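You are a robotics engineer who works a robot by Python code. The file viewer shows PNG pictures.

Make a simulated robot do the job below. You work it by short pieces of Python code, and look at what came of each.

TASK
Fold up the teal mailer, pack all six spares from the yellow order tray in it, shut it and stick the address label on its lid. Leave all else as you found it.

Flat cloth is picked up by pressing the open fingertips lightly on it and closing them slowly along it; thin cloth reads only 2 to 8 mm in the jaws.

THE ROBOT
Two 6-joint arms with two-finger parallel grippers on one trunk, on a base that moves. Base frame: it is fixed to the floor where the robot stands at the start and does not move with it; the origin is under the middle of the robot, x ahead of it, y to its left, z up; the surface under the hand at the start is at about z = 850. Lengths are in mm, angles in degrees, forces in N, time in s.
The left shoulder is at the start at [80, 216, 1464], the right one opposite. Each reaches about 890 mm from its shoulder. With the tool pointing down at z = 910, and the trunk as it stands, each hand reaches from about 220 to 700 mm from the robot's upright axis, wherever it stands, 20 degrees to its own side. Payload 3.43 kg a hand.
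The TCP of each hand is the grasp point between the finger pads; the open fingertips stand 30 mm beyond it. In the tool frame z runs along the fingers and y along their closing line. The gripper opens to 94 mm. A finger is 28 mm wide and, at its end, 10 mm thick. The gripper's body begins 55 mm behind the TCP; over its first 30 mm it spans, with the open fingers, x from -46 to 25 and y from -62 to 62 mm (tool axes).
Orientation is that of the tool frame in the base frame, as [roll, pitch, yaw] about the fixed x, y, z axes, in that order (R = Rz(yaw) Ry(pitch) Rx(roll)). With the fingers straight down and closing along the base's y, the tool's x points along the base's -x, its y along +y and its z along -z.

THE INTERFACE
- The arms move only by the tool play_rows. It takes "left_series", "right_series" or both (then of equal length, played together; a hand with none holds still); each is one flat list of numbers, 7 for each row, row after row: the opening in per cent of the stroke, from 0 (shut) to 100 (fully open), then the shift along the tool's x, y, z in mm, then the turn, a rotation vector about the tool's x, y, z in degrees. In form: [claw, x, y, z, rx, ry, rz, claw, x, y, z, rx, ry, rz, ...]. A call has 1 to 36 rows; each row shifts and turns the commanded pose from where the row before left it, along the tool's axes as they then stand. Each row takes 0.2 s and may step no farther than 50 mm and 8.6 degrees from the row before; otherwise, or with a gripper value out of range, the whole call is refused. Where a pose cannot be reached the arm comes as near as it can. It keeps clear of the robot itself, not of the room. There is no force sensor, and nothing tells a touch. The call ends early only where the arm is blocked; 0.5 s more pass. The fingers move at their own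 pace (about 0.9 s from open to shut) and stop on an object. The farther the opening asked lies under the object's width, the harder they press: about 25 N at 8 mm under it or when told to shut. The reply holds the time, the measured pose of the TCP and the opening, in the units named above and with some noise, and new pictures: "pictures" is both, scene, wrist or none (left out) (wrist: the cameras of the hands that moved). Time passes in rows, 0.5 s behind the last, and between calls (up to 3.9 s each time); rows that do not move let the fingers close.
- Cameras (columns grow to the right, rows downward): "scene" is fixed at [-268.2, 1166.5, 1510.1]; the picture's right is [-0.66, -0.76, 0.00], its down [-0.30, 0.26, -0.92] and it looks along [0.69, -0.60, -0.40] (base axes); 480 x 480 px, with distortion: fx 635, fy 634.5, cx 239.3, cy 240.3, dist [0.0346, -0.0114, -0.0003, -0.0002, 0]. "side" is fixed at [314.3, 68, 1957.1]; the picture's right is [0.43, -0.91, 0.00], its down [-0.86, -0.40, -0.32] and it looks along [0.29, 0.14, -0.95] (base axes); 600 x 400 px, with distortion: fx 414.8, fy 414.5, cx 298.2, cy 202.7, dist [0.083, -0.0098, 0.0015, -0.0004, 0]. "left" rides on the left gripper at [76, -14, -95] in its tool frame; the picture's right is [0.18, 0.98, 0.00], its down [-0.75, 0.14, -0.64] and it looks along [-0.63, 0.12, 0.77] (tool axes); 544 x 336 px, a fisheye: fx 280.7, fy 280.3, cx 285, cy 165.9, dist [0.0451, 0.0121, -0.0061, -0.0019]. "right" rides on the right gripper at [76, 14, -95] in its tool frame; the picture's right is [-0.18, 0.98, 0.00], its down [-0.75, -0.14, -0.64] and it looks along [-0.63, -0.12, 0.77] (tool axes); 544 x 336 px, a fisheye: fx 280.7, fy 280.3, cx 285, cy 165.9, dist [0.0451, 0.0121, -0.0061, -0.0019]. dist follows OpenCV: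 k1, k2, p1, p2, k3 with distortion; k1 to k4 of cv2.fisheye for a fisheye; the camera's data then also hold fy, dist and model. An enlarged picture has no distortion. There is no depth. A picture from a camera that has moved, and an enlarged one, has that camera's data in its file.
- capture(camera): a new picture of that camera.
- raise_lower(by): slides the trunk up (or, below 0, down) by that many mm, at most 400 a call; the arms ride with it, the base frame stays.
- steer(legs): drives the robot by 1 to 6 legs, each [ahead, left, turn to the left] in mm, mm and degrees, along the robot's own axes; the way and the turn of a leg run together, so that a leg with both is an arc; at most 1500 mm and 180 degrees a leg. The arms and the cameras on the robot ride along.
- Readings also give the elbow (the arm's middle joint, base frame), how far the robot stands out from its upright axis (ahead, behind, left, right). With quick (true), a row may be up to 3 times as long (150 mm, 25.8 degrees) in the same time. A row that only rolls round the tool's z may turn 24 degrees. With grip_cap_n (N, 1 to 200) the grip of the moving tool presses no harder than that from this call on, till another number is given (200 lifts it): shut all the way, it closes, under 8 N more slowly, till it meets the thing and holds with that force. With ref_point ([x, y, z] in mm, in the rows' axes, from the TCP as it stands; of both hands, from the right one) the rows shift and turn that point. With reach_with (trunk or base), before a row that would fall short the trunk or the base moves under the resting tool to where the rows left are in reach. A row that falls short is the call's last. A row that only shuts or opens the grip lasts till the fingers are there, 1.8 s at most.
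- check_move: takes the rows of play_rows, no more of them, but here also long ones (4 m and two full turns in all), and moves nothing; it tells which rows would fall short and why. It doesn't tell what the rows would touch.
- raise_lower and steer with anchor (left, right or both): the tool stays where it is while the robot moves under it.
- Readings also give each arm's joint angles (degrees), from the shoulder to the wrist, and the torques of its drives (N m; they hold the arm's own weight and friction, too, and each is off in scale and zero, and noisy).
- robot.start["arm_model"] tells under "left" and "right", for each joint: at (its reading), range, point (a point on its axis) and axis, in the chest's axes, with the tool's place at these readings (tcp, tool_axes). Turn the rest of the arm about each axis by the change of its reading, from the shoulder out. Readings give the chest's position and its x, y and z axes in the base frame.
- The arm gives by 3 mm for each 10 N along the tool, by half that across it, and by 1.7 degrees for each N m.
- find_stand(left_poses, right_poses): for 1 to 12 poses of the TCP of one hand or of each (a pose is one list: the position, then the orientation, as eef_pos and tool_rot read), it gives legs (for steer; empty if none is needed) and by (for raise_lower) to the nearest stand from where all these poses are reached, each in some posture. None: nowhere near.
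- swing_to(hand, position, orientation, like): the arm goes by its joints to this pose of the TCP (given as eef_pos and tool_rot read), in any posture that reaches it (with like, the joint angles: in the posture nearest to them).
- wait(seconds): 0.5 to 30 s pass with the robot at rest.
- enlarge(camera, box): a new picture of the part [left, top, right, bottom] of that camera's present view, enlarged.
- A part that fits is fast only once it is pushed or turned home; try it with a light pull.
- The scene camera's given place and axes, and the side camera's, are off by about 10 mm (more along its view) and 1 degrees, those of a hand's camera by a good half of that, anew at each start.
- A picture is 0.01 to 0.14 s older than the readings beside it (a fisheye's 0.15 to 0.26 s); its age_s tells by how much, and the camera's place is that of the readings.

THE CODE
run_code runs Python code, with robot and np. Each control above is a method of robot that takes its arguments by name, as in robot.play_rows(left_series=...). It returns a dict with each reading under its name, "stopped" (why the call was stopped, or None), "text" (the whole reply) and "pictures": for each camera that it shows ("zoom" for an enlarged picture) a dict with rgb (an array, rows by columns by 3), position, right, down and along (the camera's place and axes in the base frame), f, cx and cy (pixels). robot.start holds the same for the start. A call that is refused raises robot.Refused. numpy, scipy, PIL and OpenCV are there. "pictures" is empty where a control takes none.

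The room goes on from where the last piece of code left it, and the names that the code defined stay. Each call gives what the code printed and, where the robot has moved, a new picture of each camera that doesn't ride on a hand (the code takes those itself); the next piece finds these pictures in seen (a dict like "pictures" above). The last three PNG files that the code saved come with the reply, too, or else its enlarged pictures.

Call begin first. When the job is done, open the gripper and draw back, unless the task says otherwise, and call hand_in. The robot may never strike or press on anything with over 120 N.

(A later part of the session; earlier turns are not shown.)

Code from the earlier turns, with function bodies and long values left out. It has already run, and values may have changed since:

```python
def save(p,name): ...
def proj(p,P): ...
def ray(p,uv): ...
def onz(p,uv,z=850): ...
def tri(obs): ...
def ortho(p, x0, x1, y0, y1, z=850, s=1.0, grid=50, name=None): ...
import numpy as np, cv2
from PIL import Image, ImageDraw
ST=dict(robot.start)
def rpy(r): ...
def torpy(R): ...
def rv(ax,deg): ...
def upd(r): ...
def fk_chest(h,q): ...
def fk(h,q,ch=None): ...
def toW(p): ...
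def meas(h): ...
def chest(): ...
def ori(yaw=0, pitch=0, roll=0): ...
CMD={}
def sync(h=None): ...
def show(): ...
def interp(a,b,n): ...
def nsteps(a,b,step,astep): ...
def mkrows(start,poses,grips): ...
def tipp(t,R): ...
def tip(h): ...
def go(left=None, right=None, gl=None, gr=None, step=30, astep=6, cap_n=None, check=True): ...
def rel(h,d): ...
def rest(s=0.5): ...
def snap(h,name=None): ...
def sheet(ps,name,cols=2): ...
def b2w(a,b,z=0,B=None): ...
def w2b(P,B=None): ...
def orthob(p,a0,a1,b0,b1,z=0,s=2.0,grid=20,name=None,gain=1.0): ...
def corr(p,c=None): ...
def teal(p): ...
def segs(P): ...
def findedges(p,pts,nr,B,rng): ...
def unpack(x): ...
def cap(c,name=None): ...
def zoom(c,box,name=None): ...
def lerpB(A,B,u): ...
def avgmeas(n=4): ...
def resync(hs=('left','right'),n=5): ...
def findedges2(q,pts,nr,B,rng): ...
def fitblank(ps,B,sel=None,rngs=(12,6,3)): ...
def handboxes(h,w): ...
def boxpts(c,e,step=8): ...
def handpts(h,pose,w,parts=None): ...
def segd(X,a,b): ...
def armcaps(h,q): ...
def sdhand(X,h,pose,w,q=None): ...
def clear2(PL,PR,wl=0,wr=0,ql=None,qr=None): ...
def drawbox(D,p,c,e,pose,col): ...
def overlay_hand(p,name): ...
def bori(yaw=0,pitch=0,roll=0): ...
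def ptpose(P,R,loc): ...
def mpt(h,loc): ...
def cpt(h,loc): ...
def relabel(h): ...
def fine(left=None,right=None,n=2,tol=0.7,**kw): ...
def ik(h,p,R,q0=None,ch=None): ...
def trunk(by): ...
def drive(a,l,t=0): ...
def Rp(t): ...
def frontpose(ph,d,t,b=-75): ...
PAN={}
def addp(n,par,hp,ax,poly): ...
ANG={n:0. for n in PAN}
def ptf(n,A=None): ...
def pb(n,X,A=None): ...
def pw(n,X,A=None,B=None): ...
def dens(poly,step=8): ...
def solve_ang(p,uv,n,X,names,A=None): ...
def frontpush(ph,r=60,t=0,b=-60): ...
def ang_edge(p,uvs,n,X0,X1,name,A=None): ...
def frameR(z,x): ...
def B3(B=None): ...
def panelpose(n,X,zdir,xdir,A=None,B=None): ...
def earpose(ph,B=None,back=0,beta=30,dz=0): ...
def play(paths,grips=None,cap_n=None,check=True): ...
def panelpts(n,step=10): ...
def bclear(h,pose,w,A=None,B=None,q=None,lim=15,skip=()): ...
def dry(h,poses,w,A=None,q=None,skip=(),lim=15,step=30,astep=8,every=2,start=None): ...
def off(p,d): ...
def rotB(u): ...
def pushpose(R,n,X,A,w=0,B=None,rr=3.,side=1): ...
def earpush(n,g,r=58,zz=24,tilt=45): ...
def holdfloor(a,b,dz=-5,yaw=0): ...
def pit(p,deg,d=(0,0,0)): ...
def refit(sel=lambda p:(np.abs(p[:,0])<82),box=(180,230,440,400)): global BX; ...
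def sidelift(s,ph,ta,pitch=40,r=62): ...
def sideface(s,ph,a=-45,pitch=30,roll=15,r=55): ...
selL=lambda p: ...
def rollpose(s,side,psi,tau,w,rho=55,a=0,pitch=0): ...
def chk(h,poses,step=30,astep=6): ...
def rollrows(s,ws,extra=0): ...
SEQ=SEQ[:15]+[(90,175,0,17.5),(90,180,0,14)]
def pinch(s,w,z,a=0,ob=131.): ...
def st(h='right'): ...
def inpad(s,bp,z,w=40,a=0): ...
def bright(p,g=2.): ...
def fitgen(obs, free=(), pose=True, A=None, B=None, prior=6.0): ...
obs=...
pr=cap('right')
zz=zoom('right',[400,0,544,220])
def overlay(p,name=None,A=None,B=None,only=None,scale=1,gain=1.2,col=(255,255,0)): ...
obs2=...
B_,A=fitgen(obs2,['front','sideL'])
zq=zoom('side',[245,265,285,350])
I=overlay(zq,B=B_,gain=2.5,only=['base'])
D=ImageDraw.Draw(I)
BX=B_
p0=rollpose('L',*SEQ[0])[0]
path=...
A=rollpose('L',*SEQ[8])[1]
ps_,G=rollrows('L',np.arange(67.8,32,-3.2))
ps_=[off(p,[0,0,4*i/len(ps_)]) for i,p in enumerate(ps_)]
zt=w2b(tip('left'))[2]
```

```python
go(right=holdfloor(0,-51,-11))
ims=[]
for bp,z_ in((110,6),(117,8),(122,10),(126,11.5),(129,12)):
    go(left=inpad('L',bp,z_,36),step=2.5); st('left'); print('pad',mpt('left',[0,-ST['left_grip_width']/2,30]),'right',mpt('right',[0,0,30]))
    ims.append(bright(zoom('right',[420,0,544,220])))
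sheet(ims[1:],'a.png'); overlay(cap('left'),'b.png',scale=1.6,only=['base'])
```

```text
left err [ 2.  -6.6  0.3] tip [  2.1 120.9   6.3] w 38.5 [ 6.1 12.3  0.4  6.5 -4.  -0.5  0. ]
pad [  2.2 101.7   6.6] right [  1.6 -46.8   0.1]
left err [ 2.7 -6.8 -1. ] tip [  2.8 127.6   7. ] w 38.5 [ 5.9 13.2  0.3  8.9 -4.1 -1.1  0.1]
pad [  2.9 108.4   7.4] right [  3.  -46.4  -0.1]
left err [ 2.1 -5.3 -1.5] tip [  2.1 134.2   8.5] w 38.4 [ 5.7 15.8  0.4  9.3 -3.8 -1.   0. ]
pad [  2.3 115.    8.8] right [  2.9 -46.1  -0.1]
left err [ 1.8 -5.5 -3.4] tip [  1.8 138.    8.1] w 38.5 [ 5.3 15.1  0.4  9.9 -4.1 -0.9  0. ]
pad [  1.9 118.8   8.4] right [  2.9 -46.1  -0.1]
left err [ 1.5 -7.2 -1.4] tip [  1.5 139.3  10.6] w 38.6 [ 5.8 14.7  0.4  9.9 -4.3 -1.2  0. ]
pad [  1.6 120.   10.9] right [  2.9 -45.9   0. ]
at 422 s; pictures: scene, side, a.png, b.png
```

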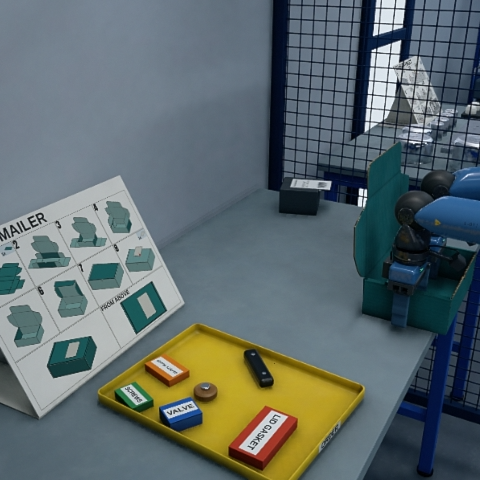

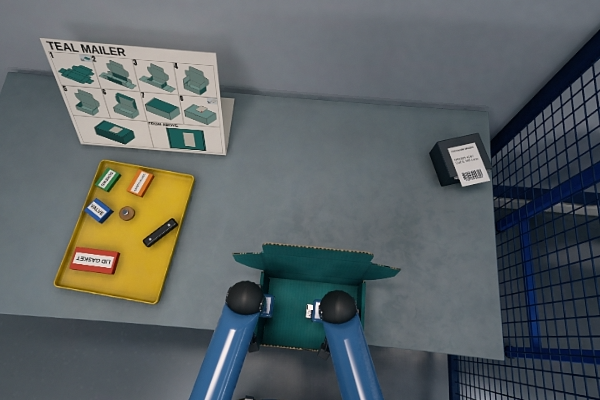

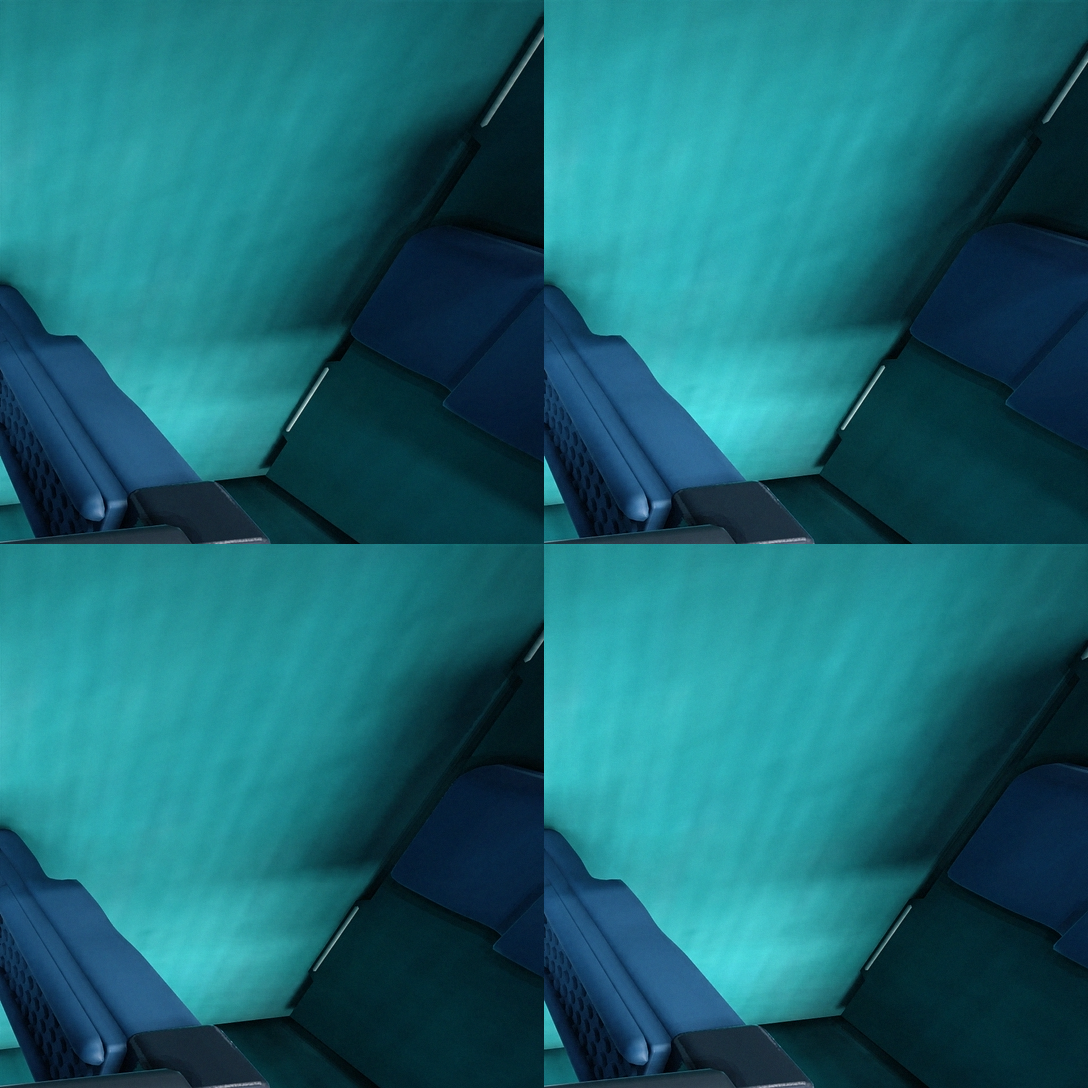

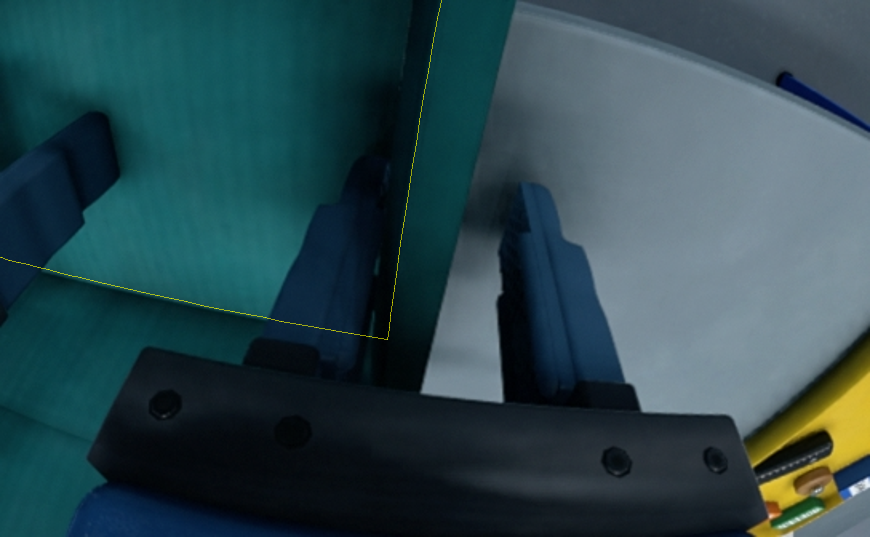

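```python
pr=cap('right'); overlay(pr,'a.png',scale=1.6,gain=2,only=['base'])
zz=zoom('right',[420,0,544,220]); Image.fromarray(bright(zz,3)).save('b.png')
z=zoom('side',[225,235,415,370]); overlay(z,'c.png',scale=1.5,gain=1.6)
```

```text
at 422 s; pictures: a.png, b.png, c.png
```

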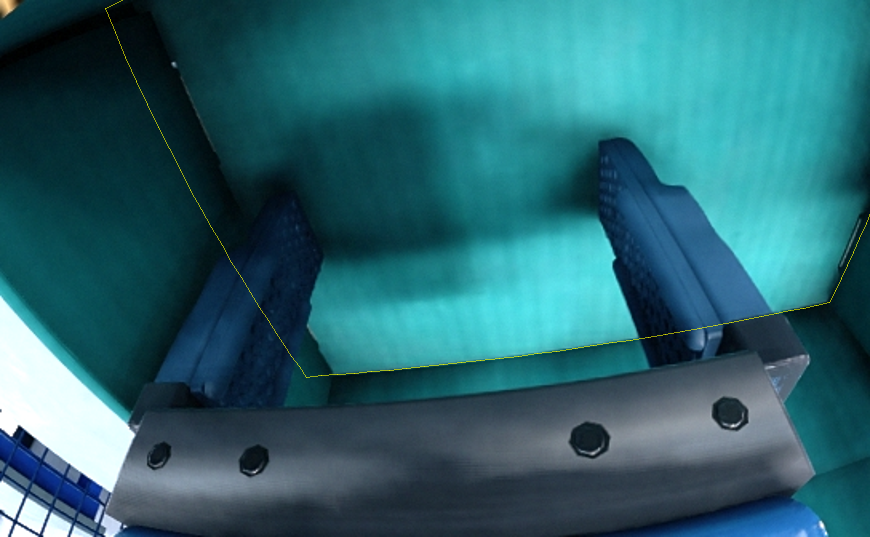

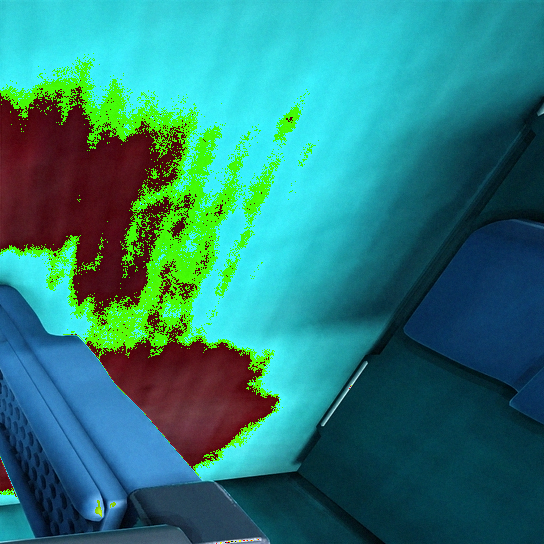

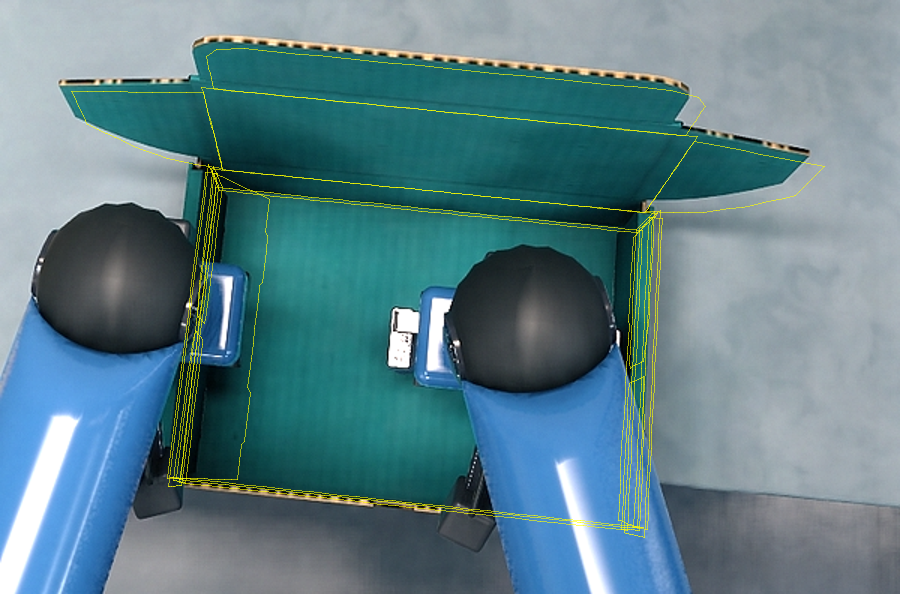

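```python
def bright(p,g=2.): return np.clip(p['rgb'].astype(float)*g,0,255).astype(np.uint8)
X1=w2b(onz(pr,(175/1.6,64/1.6),853)); X2=w2b(onz(pr,(219/1.6,164/1.6),853)); print(X1,X2,w2b(onz(zz,(362,360),853)),w2b(onz(zz,(318,425),853)))
sh=(X1[1]+X2[1])/2+119.3; BX['c']=BX['c']+np.array([0.7,sh]); print(BX)
ims=[]
for k in range(4):
    go(left=rel('left',[0,2.8,0.3]),step=2); st('left'); print('pad',mpt('left',[0,-ST['left_grip_width']/2,30]),'right',mpt('right',[0,0,30]))
    ims.append(bright(zoom('right',[474,60,544,190])))
    if abs(ST['left_joint torques'][0])>11: break
sheet(ims,'a.png',4); pr=cap('right'); overlay(pr,'b.png',scale=1.6,gain=2,only=['base'])
```

```text
[ -60.2 -111.9    0. ] [ -26.2 -112.3    0. ] [ 32.6 121.2   0. ] [ 59.5 121.8   0. ]
{'c': array([386.6, -60. ]), 'th': np.float64(-0.47607200702588953), 'z': 853.0}
left err [ 0.8 -7.1 -2. ] tip [  0.3 135.1  10.3] w 39.3 [ 6.7 15.2  0.7  9.3 -4.6 -1.1  0.1]
pad [  0.4 115.4  10.5] right [  2.6 -52.    0. ]
left err [ 2.  -8.5 -2.1] tip [  1.4 136.6  10.5] w 39.7 [ 7.8 15.1  0.3  9.8 -5.2 -1.  -0. ]
pad [  1.6 116.7  10.7] right [  2.7 -51.6   0. ]
left err [ 0.9 -6.5 -2.9] tip [  0.3 141.6  10. ] w 38.8 [ 5.7 15.   0.6 10.1 -3.5 -0.9 -0. ]
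pad [  0.4 122.2  10.1] right [  3.1 -52.7   0.3]
left err [ 0.9 -6.8 -3.5] tip [  0.4 143.9   9.7] w 39.7 [ 7.2 15.   0.3 10.2 -4.8 -0.9  0. ]
pad [  0.4 124.    9.9] right [  2.9 -52.1  -0.3]
at 425 s; pictures: scene, side, b.png
```

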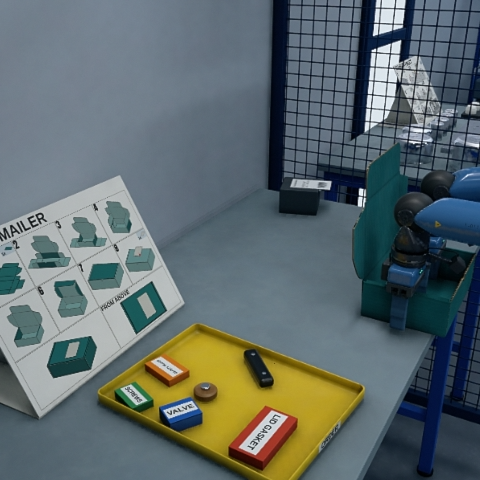

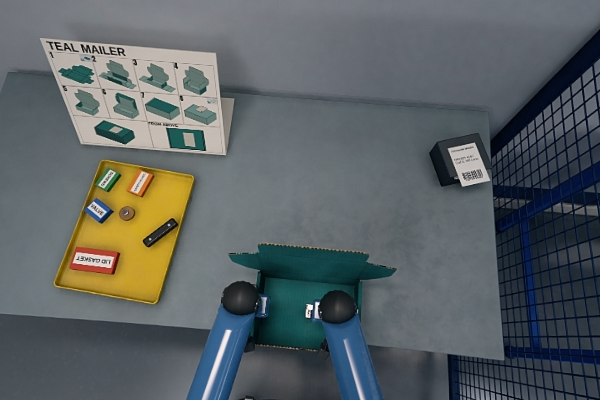

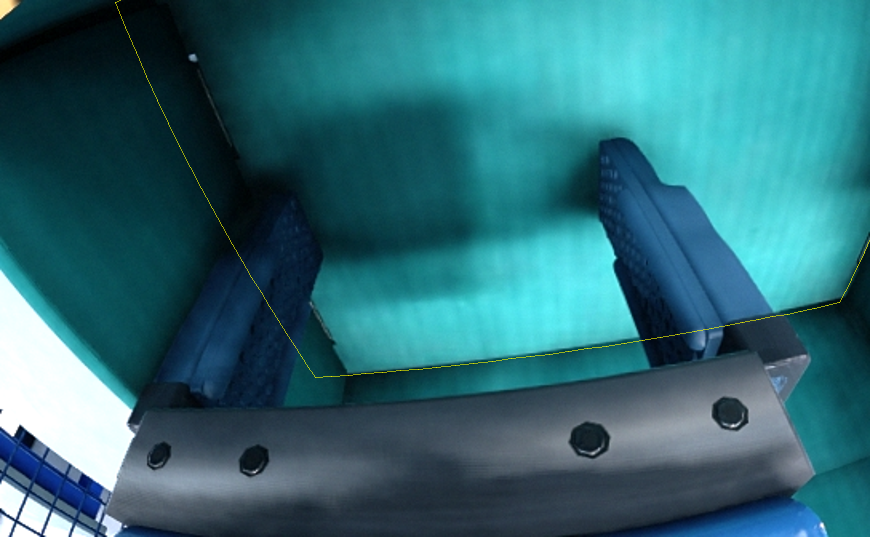

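```python
X1=w2b(onz(pr,(196/1.6,55/1.6),853)); X2=w2b(onz(pr,(239/1.6,158/1.6),853)); print(X1,X2)
sh=(X1[1]+X2[1])/2+119.3; BX['c']=BX['c']+np.array([0,sh]); print(BX)
print('pad',mpt('left',[0,-ST['left_grip_width']/2,30]))
ims=[bright(zoom('right',[474,100,544,170]),2.5),bright(zoom('left',[220,0,300,80]),4)]
for k in range(2):
    go(left=rel('left',[0,2.5,0]),step=2); st('left'); print('pad',mpt('left',[0,-ST['left_grip_width']/2,30]),'right',mpt('right',[0,0,30]))
    if abs(ST['left_joint torques'][0])>10.5: break
ims+=[bright(zoom('right',[474,100,544,170]),2.5),bright(zoom('left',[220,0,300,80]),4)]
sheet(ims,'a.png',2); pr=cap('right'); overlay(pr,'b.png',scale=1.6,gain=2,only=['base'])
```

```text
[ -60.5 -108.5    0. ] [ -26.8 -109.     0. ]
{'c': array([386.6, -49.5]), 'th': np.float64(-0.47607200702588953), 'z': 853.0}
pad [  0.5 113.5   9.9]
left err [ 1.4 -8.4 -3.2] tip [  0.9 134.3  10. ] w 39.7 [ 8.  15.1  0.4  9.8 -5.  -0.9 -0. ]
pad [  1.  114.4  10.2] right [  3.  -62.1  -0.3]
left err [ 2.7 -7.2 -3.6] tip [  2.2 138.4   9.6] w 40.0 [ 8.7 15.1  0.2 10.1 -4.9 -0.6 -0. ]
pad [  2.3 118.4   9.5] right [  2.6 -60.6  -1.2]
at 426 s; pictures: scene, side, a.png, b.png
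```

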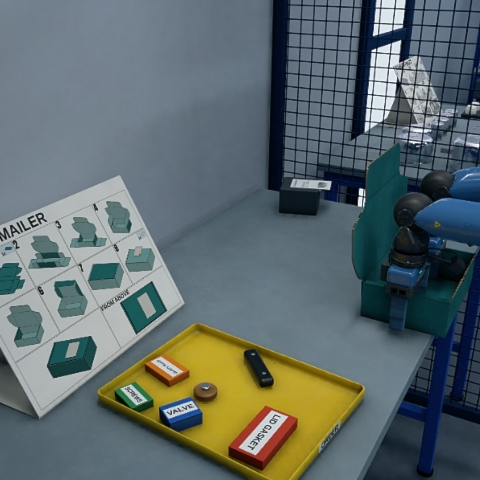

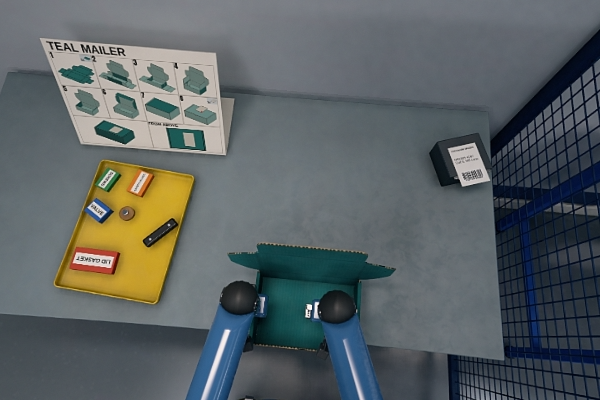

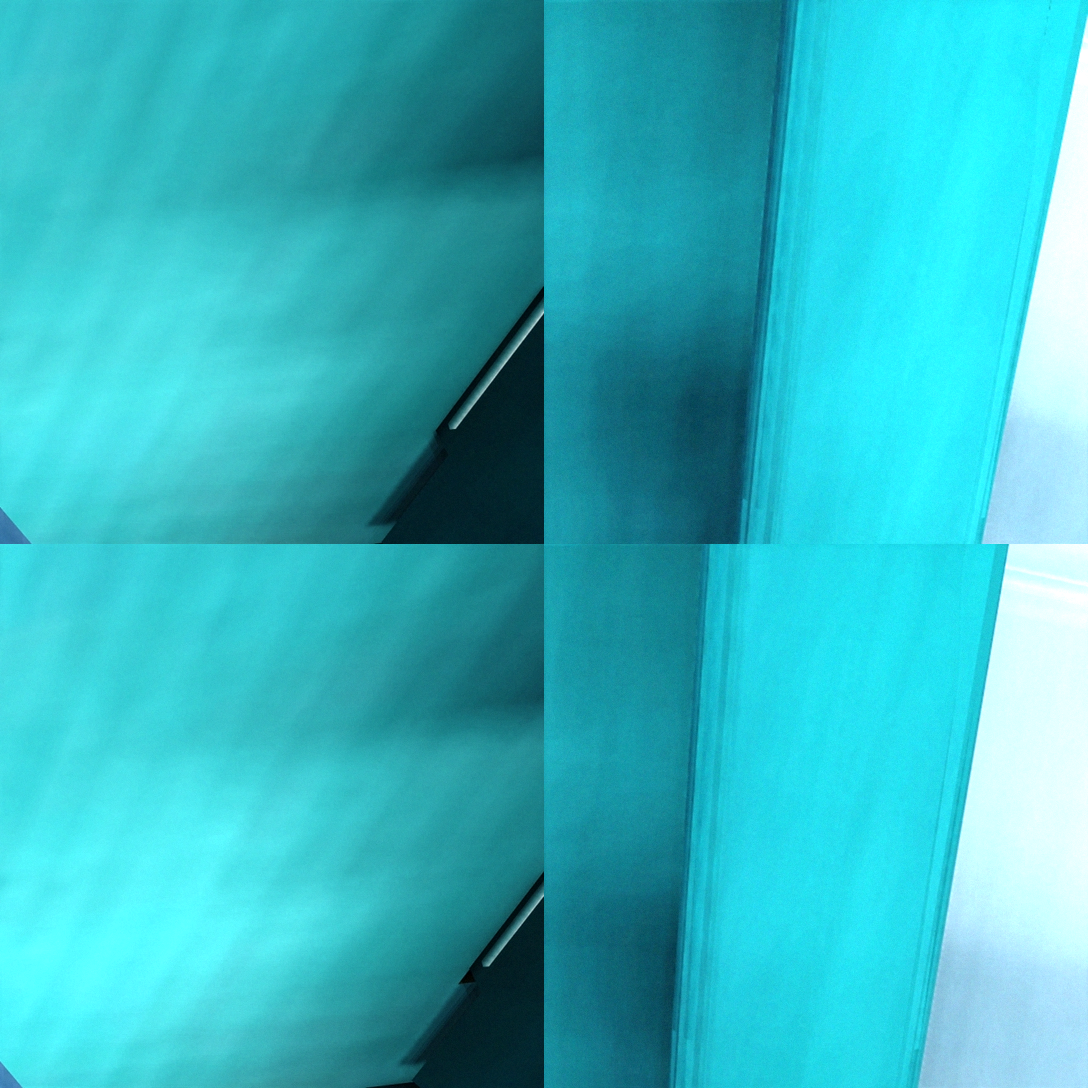

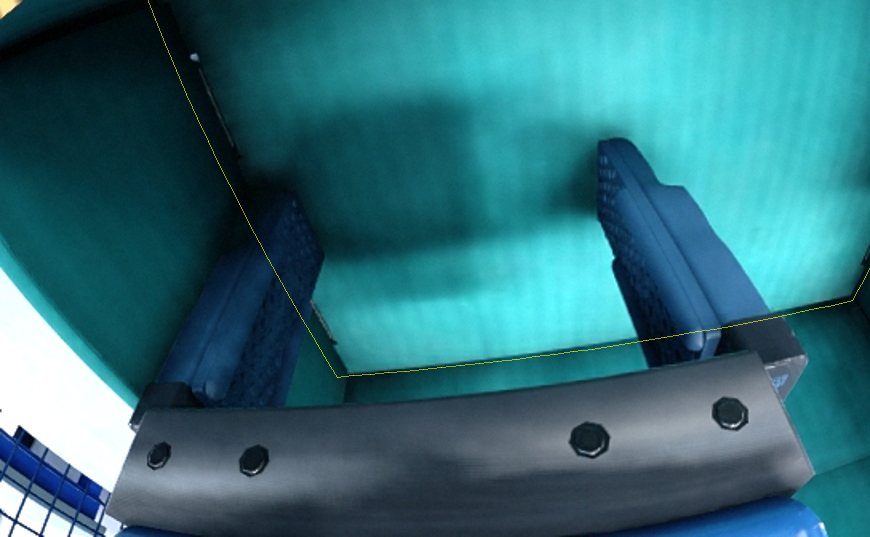

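```python
go(left=rel('left',[0,2.,0]),step=2); st('left'); print('pad',mpt('left',[0,-ST['left_grip_width']/2,30]), cpt('left',[0,-18,30]))
ws=[30,24,18]
play({'left':[inpad('L',126,11,w) for w in ws]+[pinch('L',13,10,ob=134)]},{'left':[w/.94 for w in ws]+[0]}); st('left'); st('right')
ims=[bright(zoom('right',[474,100,544,170]),2.5),bright(zoom('left',[240,0,320,80]),3)]
e=meas('left')[0]-CMD['left'][0]; print(e)
go(left=rel('left',[0,e[1]+2,-3]),step=2); st('left')
go(gl=30/.94); rest(1); st('left')
ims+=[bright(zoom('right',[474,100,544,170]),2.5),bright(zoom('left',[240,0,320,80]),3)]
sheet(ims,'a.png',2); cap('left','b.png')
```

```text
left err [ 1.5 -9.5 -1.8] tip [  0.9 138.1  11.4] w 40.4 [ 9.5 14.6  0.3 10.4 -5.8 -0.8  0. ]
pad [  1.  117.9  11.4] [ -0.7 129.5  13.2]
left err [ 0.7 -0.3 -0.6] tip [  0.8 127.2   9.4] w 12.8 [ 2.5 14.1  0.1  8.5 -1.6  0.2  0.2]
right err [ 2.7  8.3 12.2] tip [  2.2 -60.5   1.2] w 89.5 [ 4.7  2.3  1.2 -0.9 -1.7 -0.7 -0.2]
[ 0.7 -0.3 -0.6]
left err [ 1.  -2.5  2.4] tip [  1.1 126.7   9.4] w 12.8 [ 3.7 11.2  0.5  4.9 -1.9  0.6  0. ]
left err [ 1.1 -1.3 -0. ] tip [  1.2 127.9   7. ] w 30.3 [-0.3 15.7  0.5  9.1 -0.1 -0.   0. ]
at 431 s; pictures: scene, side, a.png, b.png
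```

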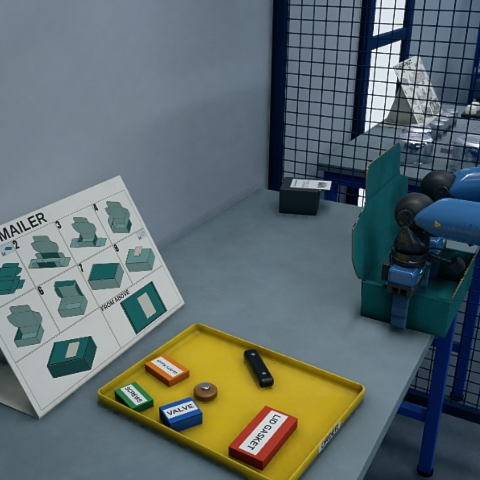

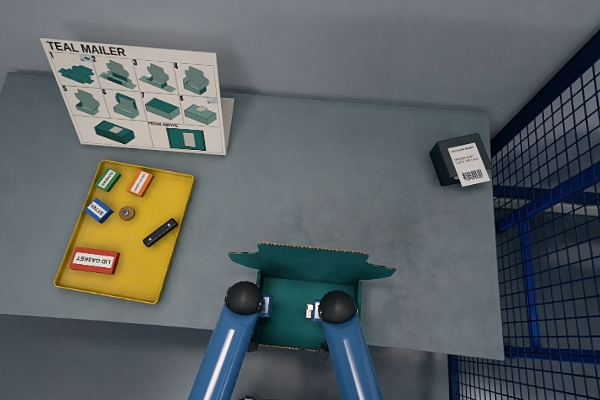

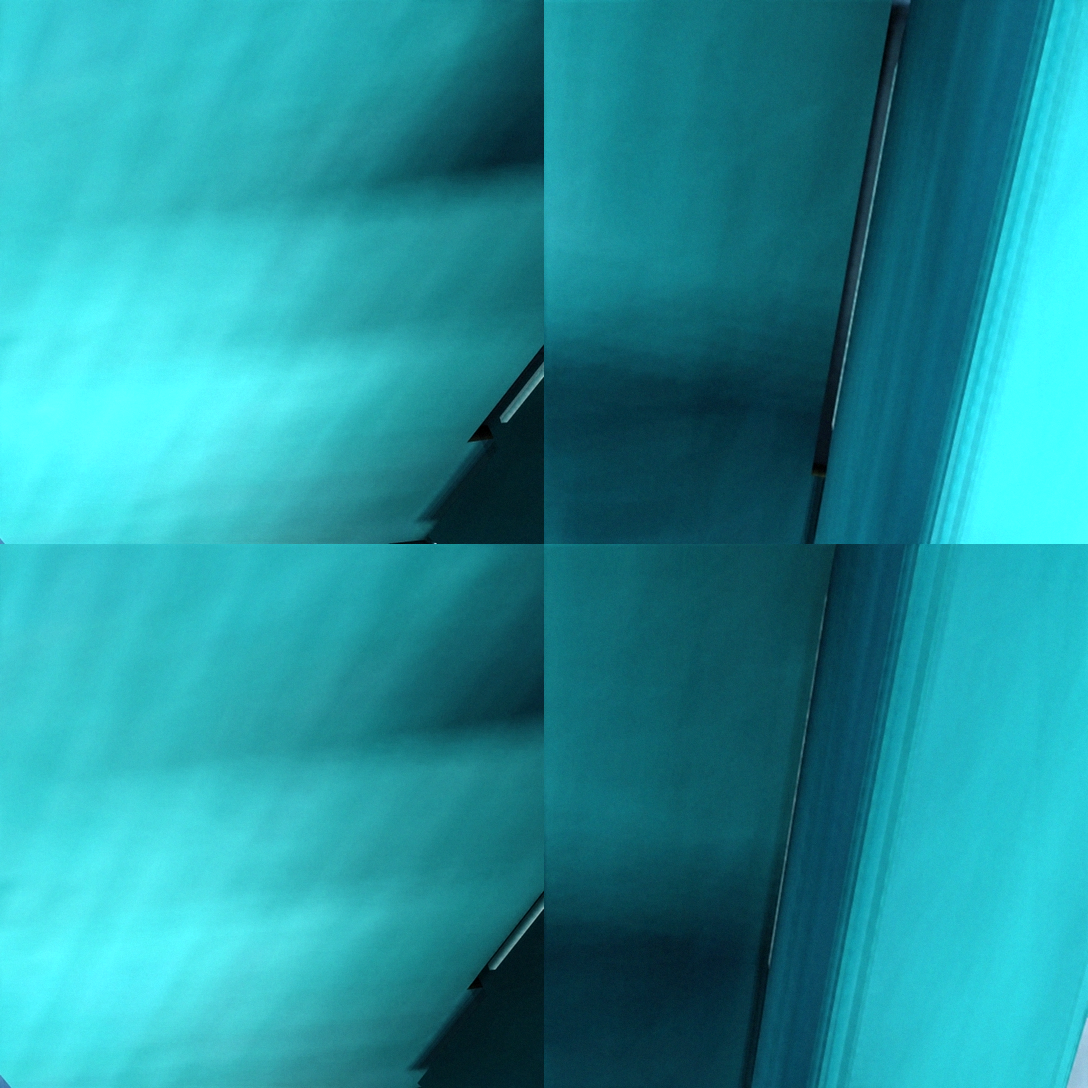

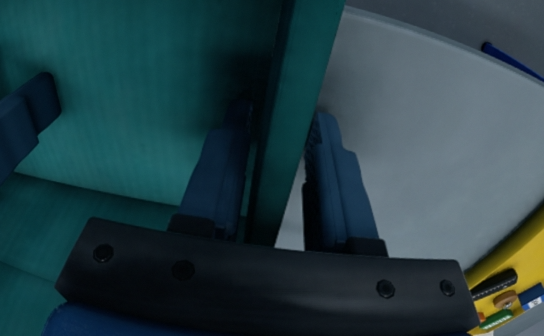

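```python
ANG.update(sideL=90,stripL=90,innerL=90)
go(right=rel('right',[0,7,4]),step=3); st('right')
go(left=tipp(b2w(0,126,100),bori(0)),step=15); go(gl=0)
go(left=tipp(b2w(0,119,86),bori(0)),step=8)
for z_ in(78,72): go(left=tipp(b2w(0,119,z_),bori(0)),step=3); st('left')
go(left=tipp(b2w(0,119,105),bori(0)),step=10)
go(right=rel('right',[0,5,12]),gr=70,step=4)
go(right=tipp(b2w(-5,-45,105),bori(0)),left=tipp(b2w(-30,200,130),bori(0,15)),step=15)
go(right=tipp(b2w(-10,-30,110),bori(-60,10)),step=20); a=cap('right')
go(right=tipp(b2w(-30,-230,130),bori(0,15)),step=20)
go(left=tipp(b2w(-10,30,110),bori(60,10)),step=20); b=cap('left')
go(left=tipp(b2w(-30,230,130),bori(0,15)),step=20)
sheet([bright(a,1.5),bright(b,1.5)],'a.png')
z=zoom('side',[225,235,415,370]); overlay(z,'c.png',scale=1.5,gain=1.6,only=['base'])
```

```text
right err [ 3.4 -0.4  6.3] tip [  2.8 -62.1  -0.7] w 90.6 [-2.6  6.   0.9  1.6  1.5 -0.1  0. ]
left err [ 0.9 -0.4  1. ] tip [  1.  118.5  79. ] w 0.0 [ 0.5 15.3  0.2  8.4 -0.   0.1  0. ]
left err [ 0.5 -1.6  4.6] tip [  0.6 117.4  76.6] w 0.0 [ 0.3 11.7  0.4  4.6 -0.2  0.8  0. ]
at 453 s; pictures: scene, side, a.png, c.png
```

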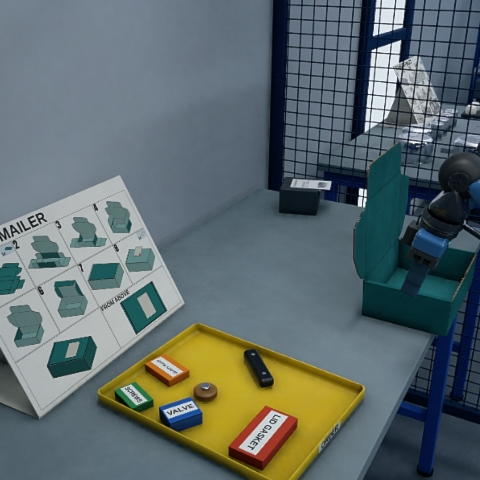

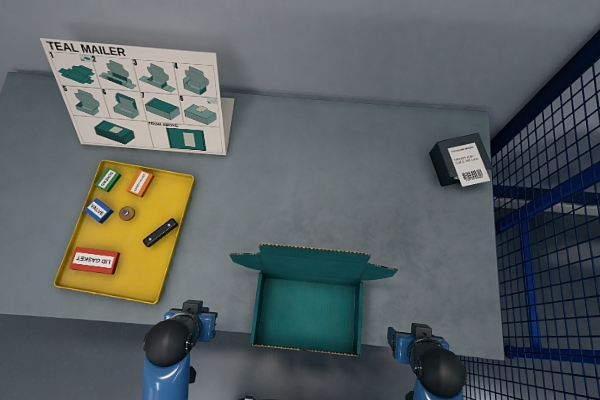

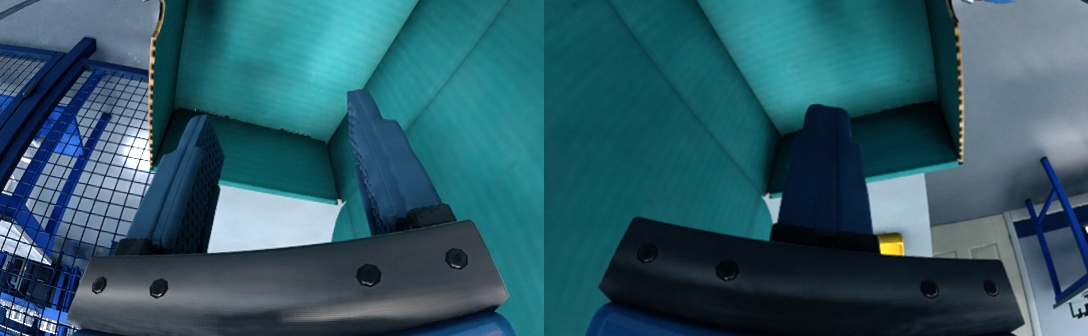

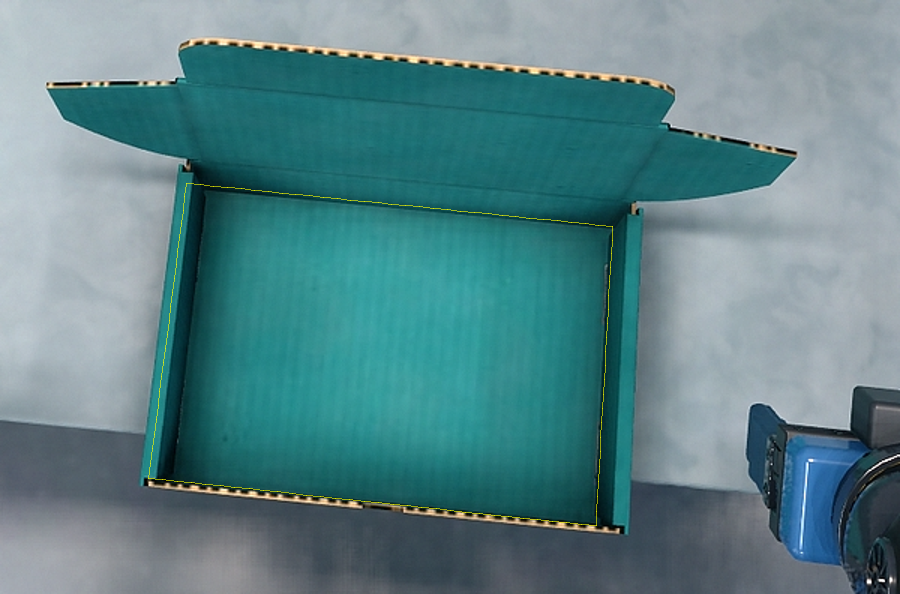

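```python
def boxpose(z,uvs,k=1/1.5):
    # corners: back-left, front-left, back-right, front-right
    X=np.array([onz(z,((u+.5)*k-.5,(v+.5)*k-.5),853+77) for u,v in uvs]); c=X.mean(0)[:2]
    d=(X[0]+X[1]-X[2]-X[3])/2; e=(X[0]+X[2]-X[1]-X[3])/2
    th=np.degrees(np.arctan2(-d[0],d[1])); print('c',c,'th',round(th,2),round(np.degrees(np.arctan2(e[1],e[0])),2),'size',np.linalg.norm(d),np.linalg.norm(e))
    return dict(c=c,th=th,z=853.)
BX=boxpose(z,[(178,165),(141,485),(643,209),(629,533)])
ANG.update(front=87,back=86,lid=-0.5)
go(left=tipp(b2w(0,125,100),bori(0)),gl=40)
go(left=tipp(b2w(0,125,35),bori(0)),step=15); go(gl=0); st('left')
B4=dict(c=np.array([450.,60.]),th=0.,z=853.)
play({'left':[tipp(b2w(0,125,35.5,lerpB(BX,B4,u)),ori(lerpB(BX,B4,u)['th'])) for u in np.linspace(0,1,13)[1:]]}); st('left')
go(gl=40); BX=B4
go(left=[tipp(b2w(0,125,100),bori(0)),tipp([400,300,1010],ori(0,20))],step=20)
z=zoom('side',[180,190,370,340]); overlay(z,'c.png',scale=1.5,gain=1.6)
```

```text
c [385.7 -54.9] th -0.07 0.18 size 258.96900551119927 169.64165651506522
left err [ 1.9 -0.4 -1. ] tip [  1.9 124.5  34. ] w 13.4 [-0.  15.2  0.4  9.2 -0.1  0.   0.1]
left err [-0.7 -1.3 -1. ] tip [ 63.4 238.6  34.5] w 13.4 [ 0.  19.   0.2  8.7  0.   0.1  0.1]
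at 464 s; pictures: scene, side, c.png
```

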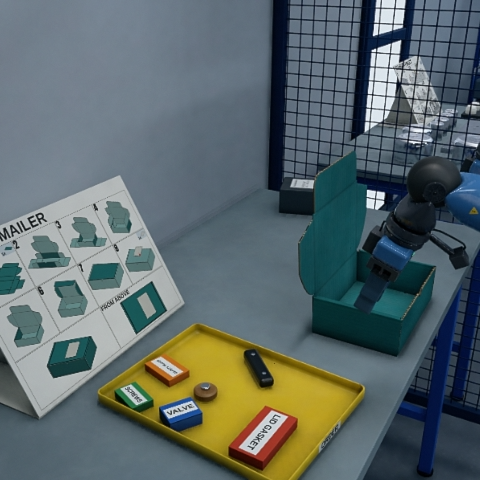

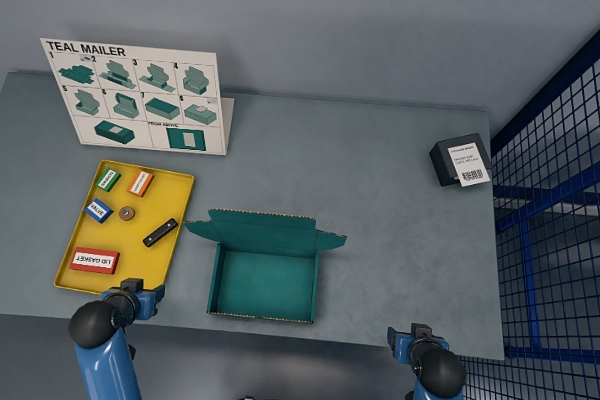

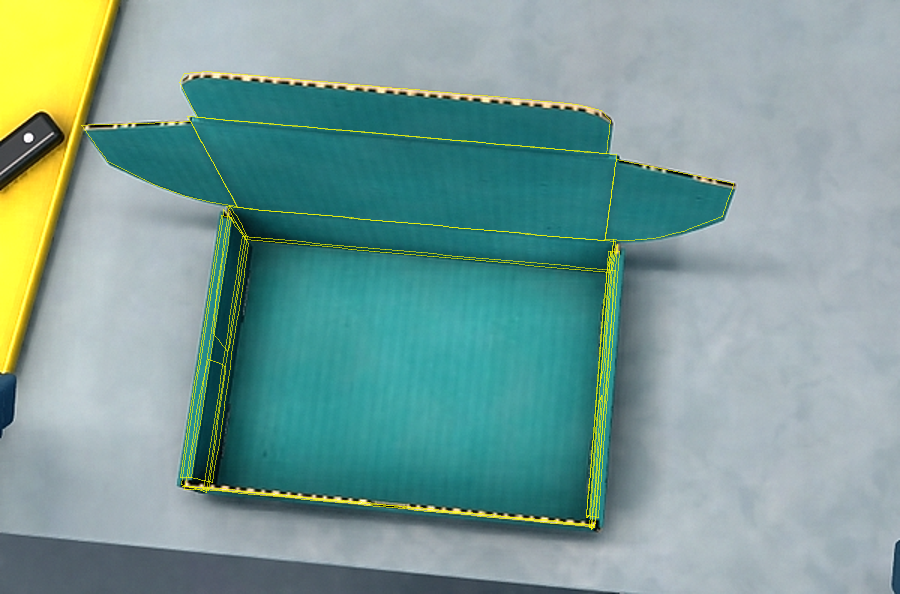

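```python
def big(p,name,s=2,g=1.2):
    I=Image.fromarray(bright(p,g)); I=I.resize((int(I.size[0]*s),int(I.size[1]*s)),Image.BICUBIC); I.save(name)
ts=zoom('side',[50,155,200,305]); tc=zoom('scene',[95,320,325,480])
print(ts['rgb'].shape,tc['rgb'].shape)
ortho(ts,400,770,300,620,z=875,s=3,grid=20,name='a.png'); ortho(tc,400,770,300,620,z=875,s=3,grid=20,name='b.png'); big(tc,'c.png')
```

```text
(396, 600, 3) (480, 480, 3)
at 464 s; pictures: a.png, b.png, c.png
```

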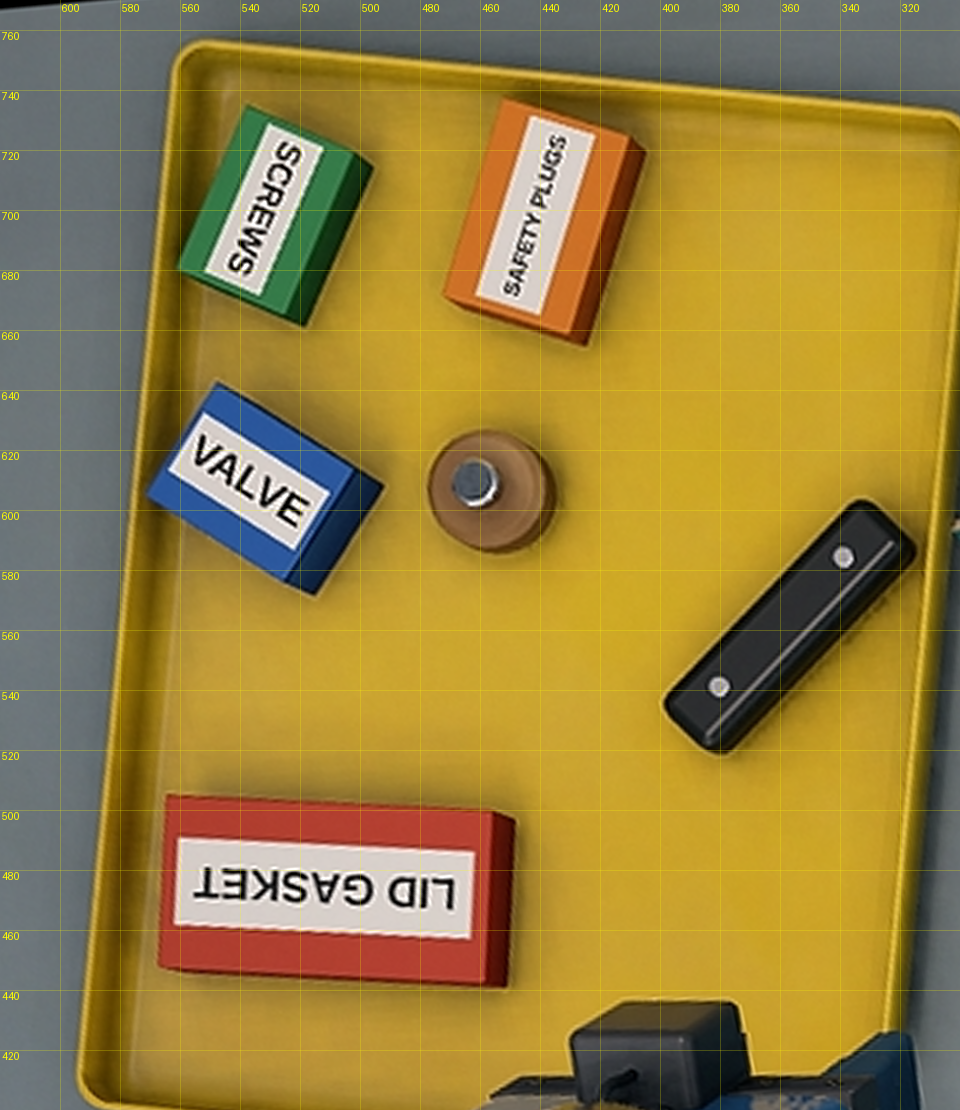

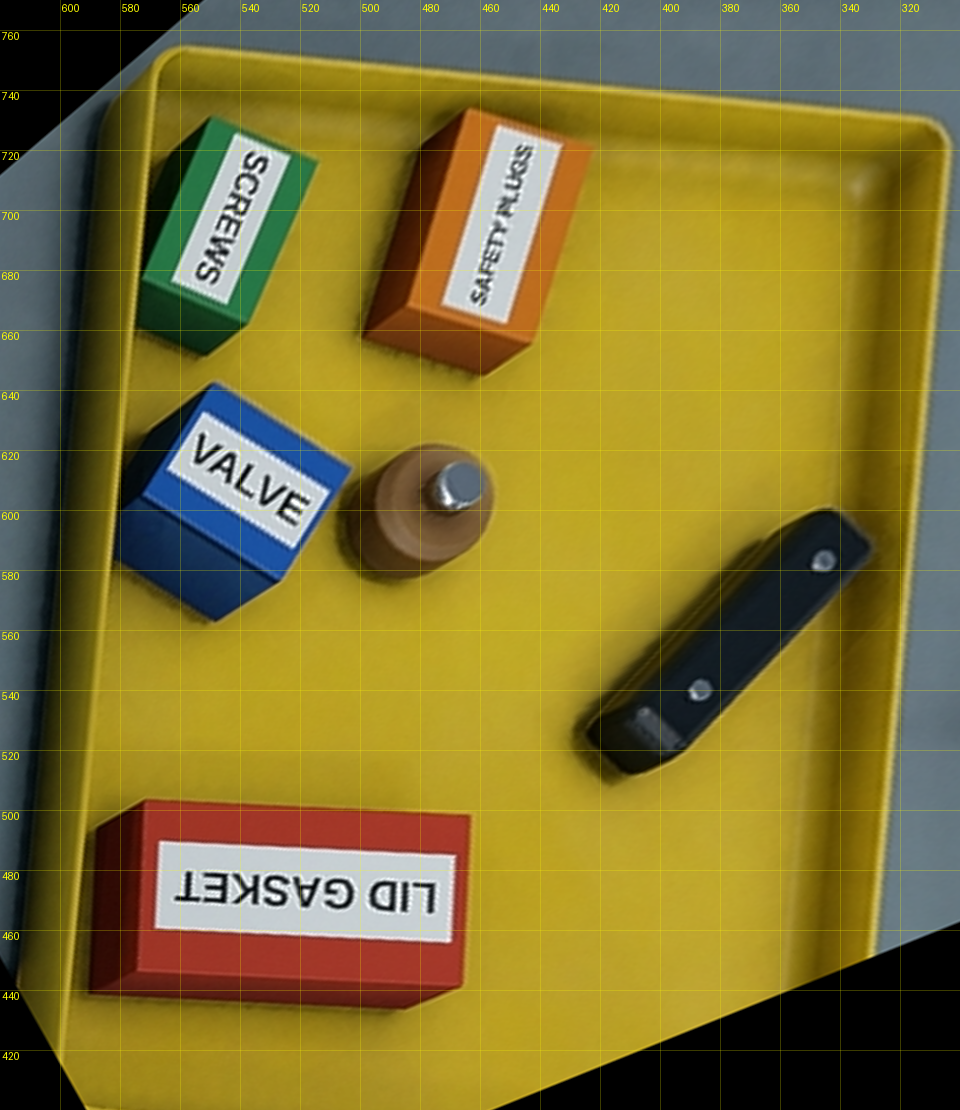

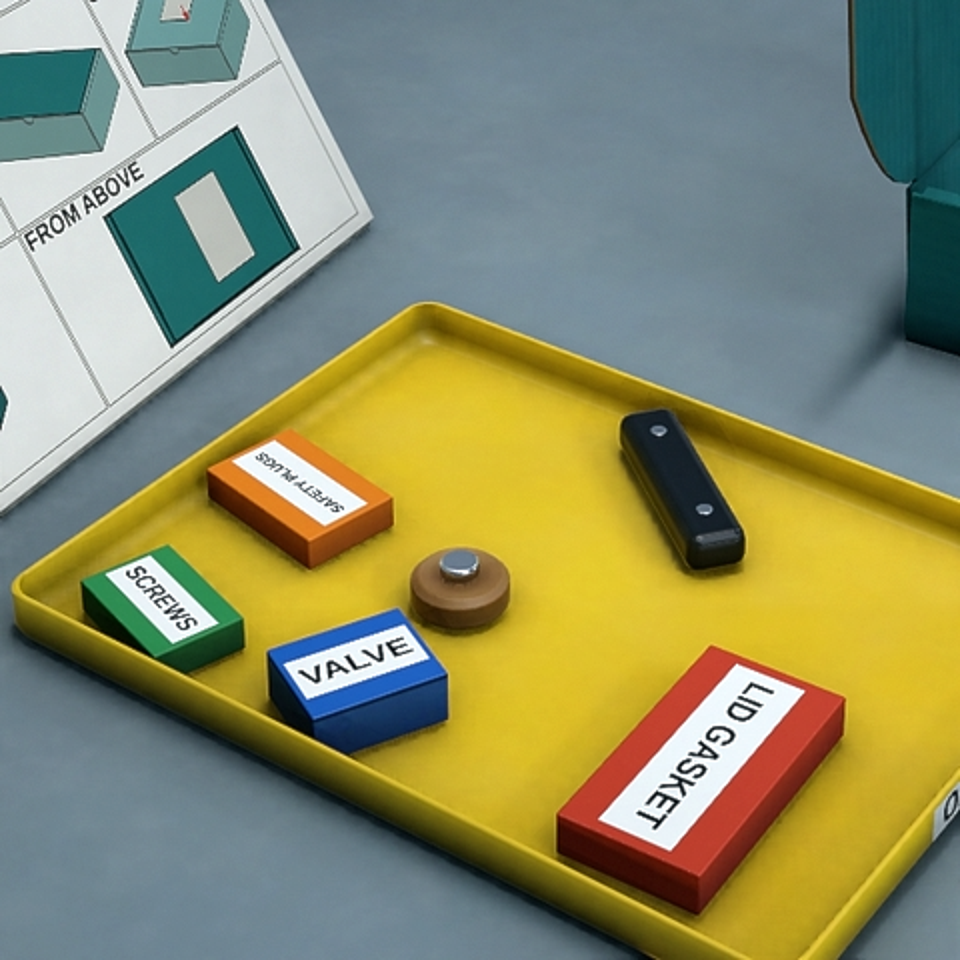

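```python
def o2uv(p,px): return proj(p,np.array([770-px[1]/3,620-px[0]/3,875.]))
def T2(a,b): return tri([(ts,o2uv(ts,a)),(tc,o2uv(tc,b))])
C={'screws':[((247,104),(211,117)),((356,150),(319,160)),((287,313),(247,324)),((178,268),(142,277))],
   'plugs':[((503,98),(469,108)),((630,137),(592,145)),((570,335),(532,343)),((444,294),(408,303))],
   'valve':[((216,382),(215,382)),((354,468),(352,467)),((283,581),(281,581)),((146,495),(144,494))],
   'gasket':[((167,794),(146,800)),((492,811),(471,815)),((484,984),(462,987)),((159,966),(137,970))]}
IT={}
for n,L in C.items():
    R_=[T2(a,b) for a,b in L]; X=np.array([r[0] for r in R_]); c=X.mean(0)
    d1=(X[1]-X[0]+X[2]-X[3])/2; d2=(X[0]-X[3]+X[1]-X[2])/2
    if np.linalg.norm(d1)>np.linalg.norm(d2): d1,d2=d2,d1
    ang=(np.degrees(np.arctan2(d2[1],d2[0]))+90)%180-90
    IT[n]=dict(c=c,L=np.linalg.norm(d2),W=np.linalg.norm(d1),ang=ang); print(n,IT[n],[r[1][0] for r in R_])
r1=T2((843,557),(823,561))[0]; r2=T2((719,686),(700,690))[0]; print(r1,r2,np.degrees(np.arctan2(*(r1-r2)[[1,0]])))
print('knob top',T2((471,479),(460,484)),'rim',T2((487,486),(434,504)))
print('tray rim corners',T2((185,48),(170,53)),T2((955,118),(942,124)))
print('valve bottom corner',T2((315,597),(214,622)),'gasket bottom',T2((507,987),(405,1009)))
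```

```text
screws {'c': array([703.4, 535.3, 867. ]), 'L': np.float64(59.41450717067109), 'W': np.float64(39.30199973764708), 'ang': np.float64(-23.239032084035557)} [0.1, 0.3, 0.2, 0.4]
plugs {'c': array([701. , 444.6, 867.5]), 'L': np.float64(69.01415657552181), 'W': np.float64(44.06864303496626), 'ang': np.float64(-16.91925967875798)} [0.2, 0.6, 0.5, 0.3]
valve {'c': array([609.7, 537. , 874.7]), 'L': np.float64(54.00371469267915), 'W': np.float64(44.40587913363413), 'ang': np.float64(57.98735709129025)} [0.0, 0.2, 0.1, 0.2]
gasket {'c': array([474.5, 513.9, 870.4]), 'L': np.float64(108.98979783471782), 'W': np.float64(57.590749310728924), 'ang': np.float64(87.00202614480597)} [0.1, 0.2, 0.3, 0.2]
[585.5 340.4 871. ] [542.2 381.8 871.2] -43.74480877668666
knob top (array([610.7, 464. , 872.7]), [0.3, 0.3]) rim (array([610.5, 462.6, 863.8]), [0.5, 0.5])
tray rim corners (array([755.3, 560.1, 871.8]), [0.0, 0.0]) (array([731.3, 302.4, 872.4]), [0.3, 0.3])
valve bottom corner (array([576.5, 526.4, 853. ]), [0.4, 0.4]) gasket bottom (array([443.5, 460.8, 853.3]), [0.0, 0.0])
at 464 s; pictures: none, as the robot has not moved
```

```python
IT['handle']=dict(c=np.array([563.9,361.1,870.]),L=97,W=24,ang=-43.7); IT['knob']=dict(c=np.array([610.6,463.3,865.]),L=39,W=39,ang=0)
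pk=tipp([200,-330,1090],ori(0,55)); pl_=tipp([300,280,1090],ori(0,45))
chk('right',[pk]); chk('left',[pl_]); dry('right',[pk],66); dry('left',[pl_],40)
go(right=pk,left=pl_)
trunk(-115)
drive(160,250); show(); print(ST['robot x, y, heading'])
```

```text
CHECK right hand would fall short: row 5, 6, 7 (row 5: the arm would meet the robot's body; short by 8.0 mm and 2.0 degrees; no clear posture reaches the last pose from here; it does with the base -71.0 mm ahead and -71.0 to the left; it does with the tool turned by [-8.0, -3.0, -12.0] degrees about the base axes; with reach_with the robot looks for a place from which the rows are in reach)
CHECK left hand would fall short: row 5 (row 5: the arm would meet the robot's body; short by 5.0 mm and 1.0 degrees; the last pose is in reach with the trunk moved by -50.0 mm; with reach_with the robot looks for a place from which the rows are in reach)
right 0 tcp [ 175.4 -330.  1107.2] q [ 46.2 -44.8   0.  143.9  42.3 -62.5 -54.3] e 0.0 {}
left 0 tcp [ 278.8  280.  1111.2] q [ 32.1 -18.8   0.  136.9  22.2 -78.6 -28.1] e 0.0 {}
NOTE ["right hand out of reach, approached as far as the arm can: row 5 (row 5: the arm would meet the robot's body; short by 9.0 mm and 2.0 degrees)"]
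STOPPED None
left tcp [ 307.7  285.4 1089.9] tip [ 326.   285.5 1066.2] err [ 28.9   5.4 -21.3] rerr [-0.2  7.2  0.5] w 37.3 q [ 27.6 -11.3   0.  129.8  16.1 -84.1 -23.2]
right tcp [ 231.7 -310.8 1078.5] tip [ 251.7 -310.7 1056.1] err [ 56.3  19.2 -28.7] rerr [ 0.2 13.2  0.1] w 65.8 q [ 17.  -30.9   0.  139.5  12.7 -68.7 -17.8]
chest [-133.6  -48.5 1495.2] t 466.1 stopped None
Traceback (most recent call last):
  File "code92", line 5, in <module>
    go(right=pk,left=pl_)
    ~~^^^^^^^^^^^^^^^^^^^
  File "code40", line 27, in play
    raise RuntimeError('stopped')
RuntimeError: stopped
at 466 s; pictures: scene, side
```

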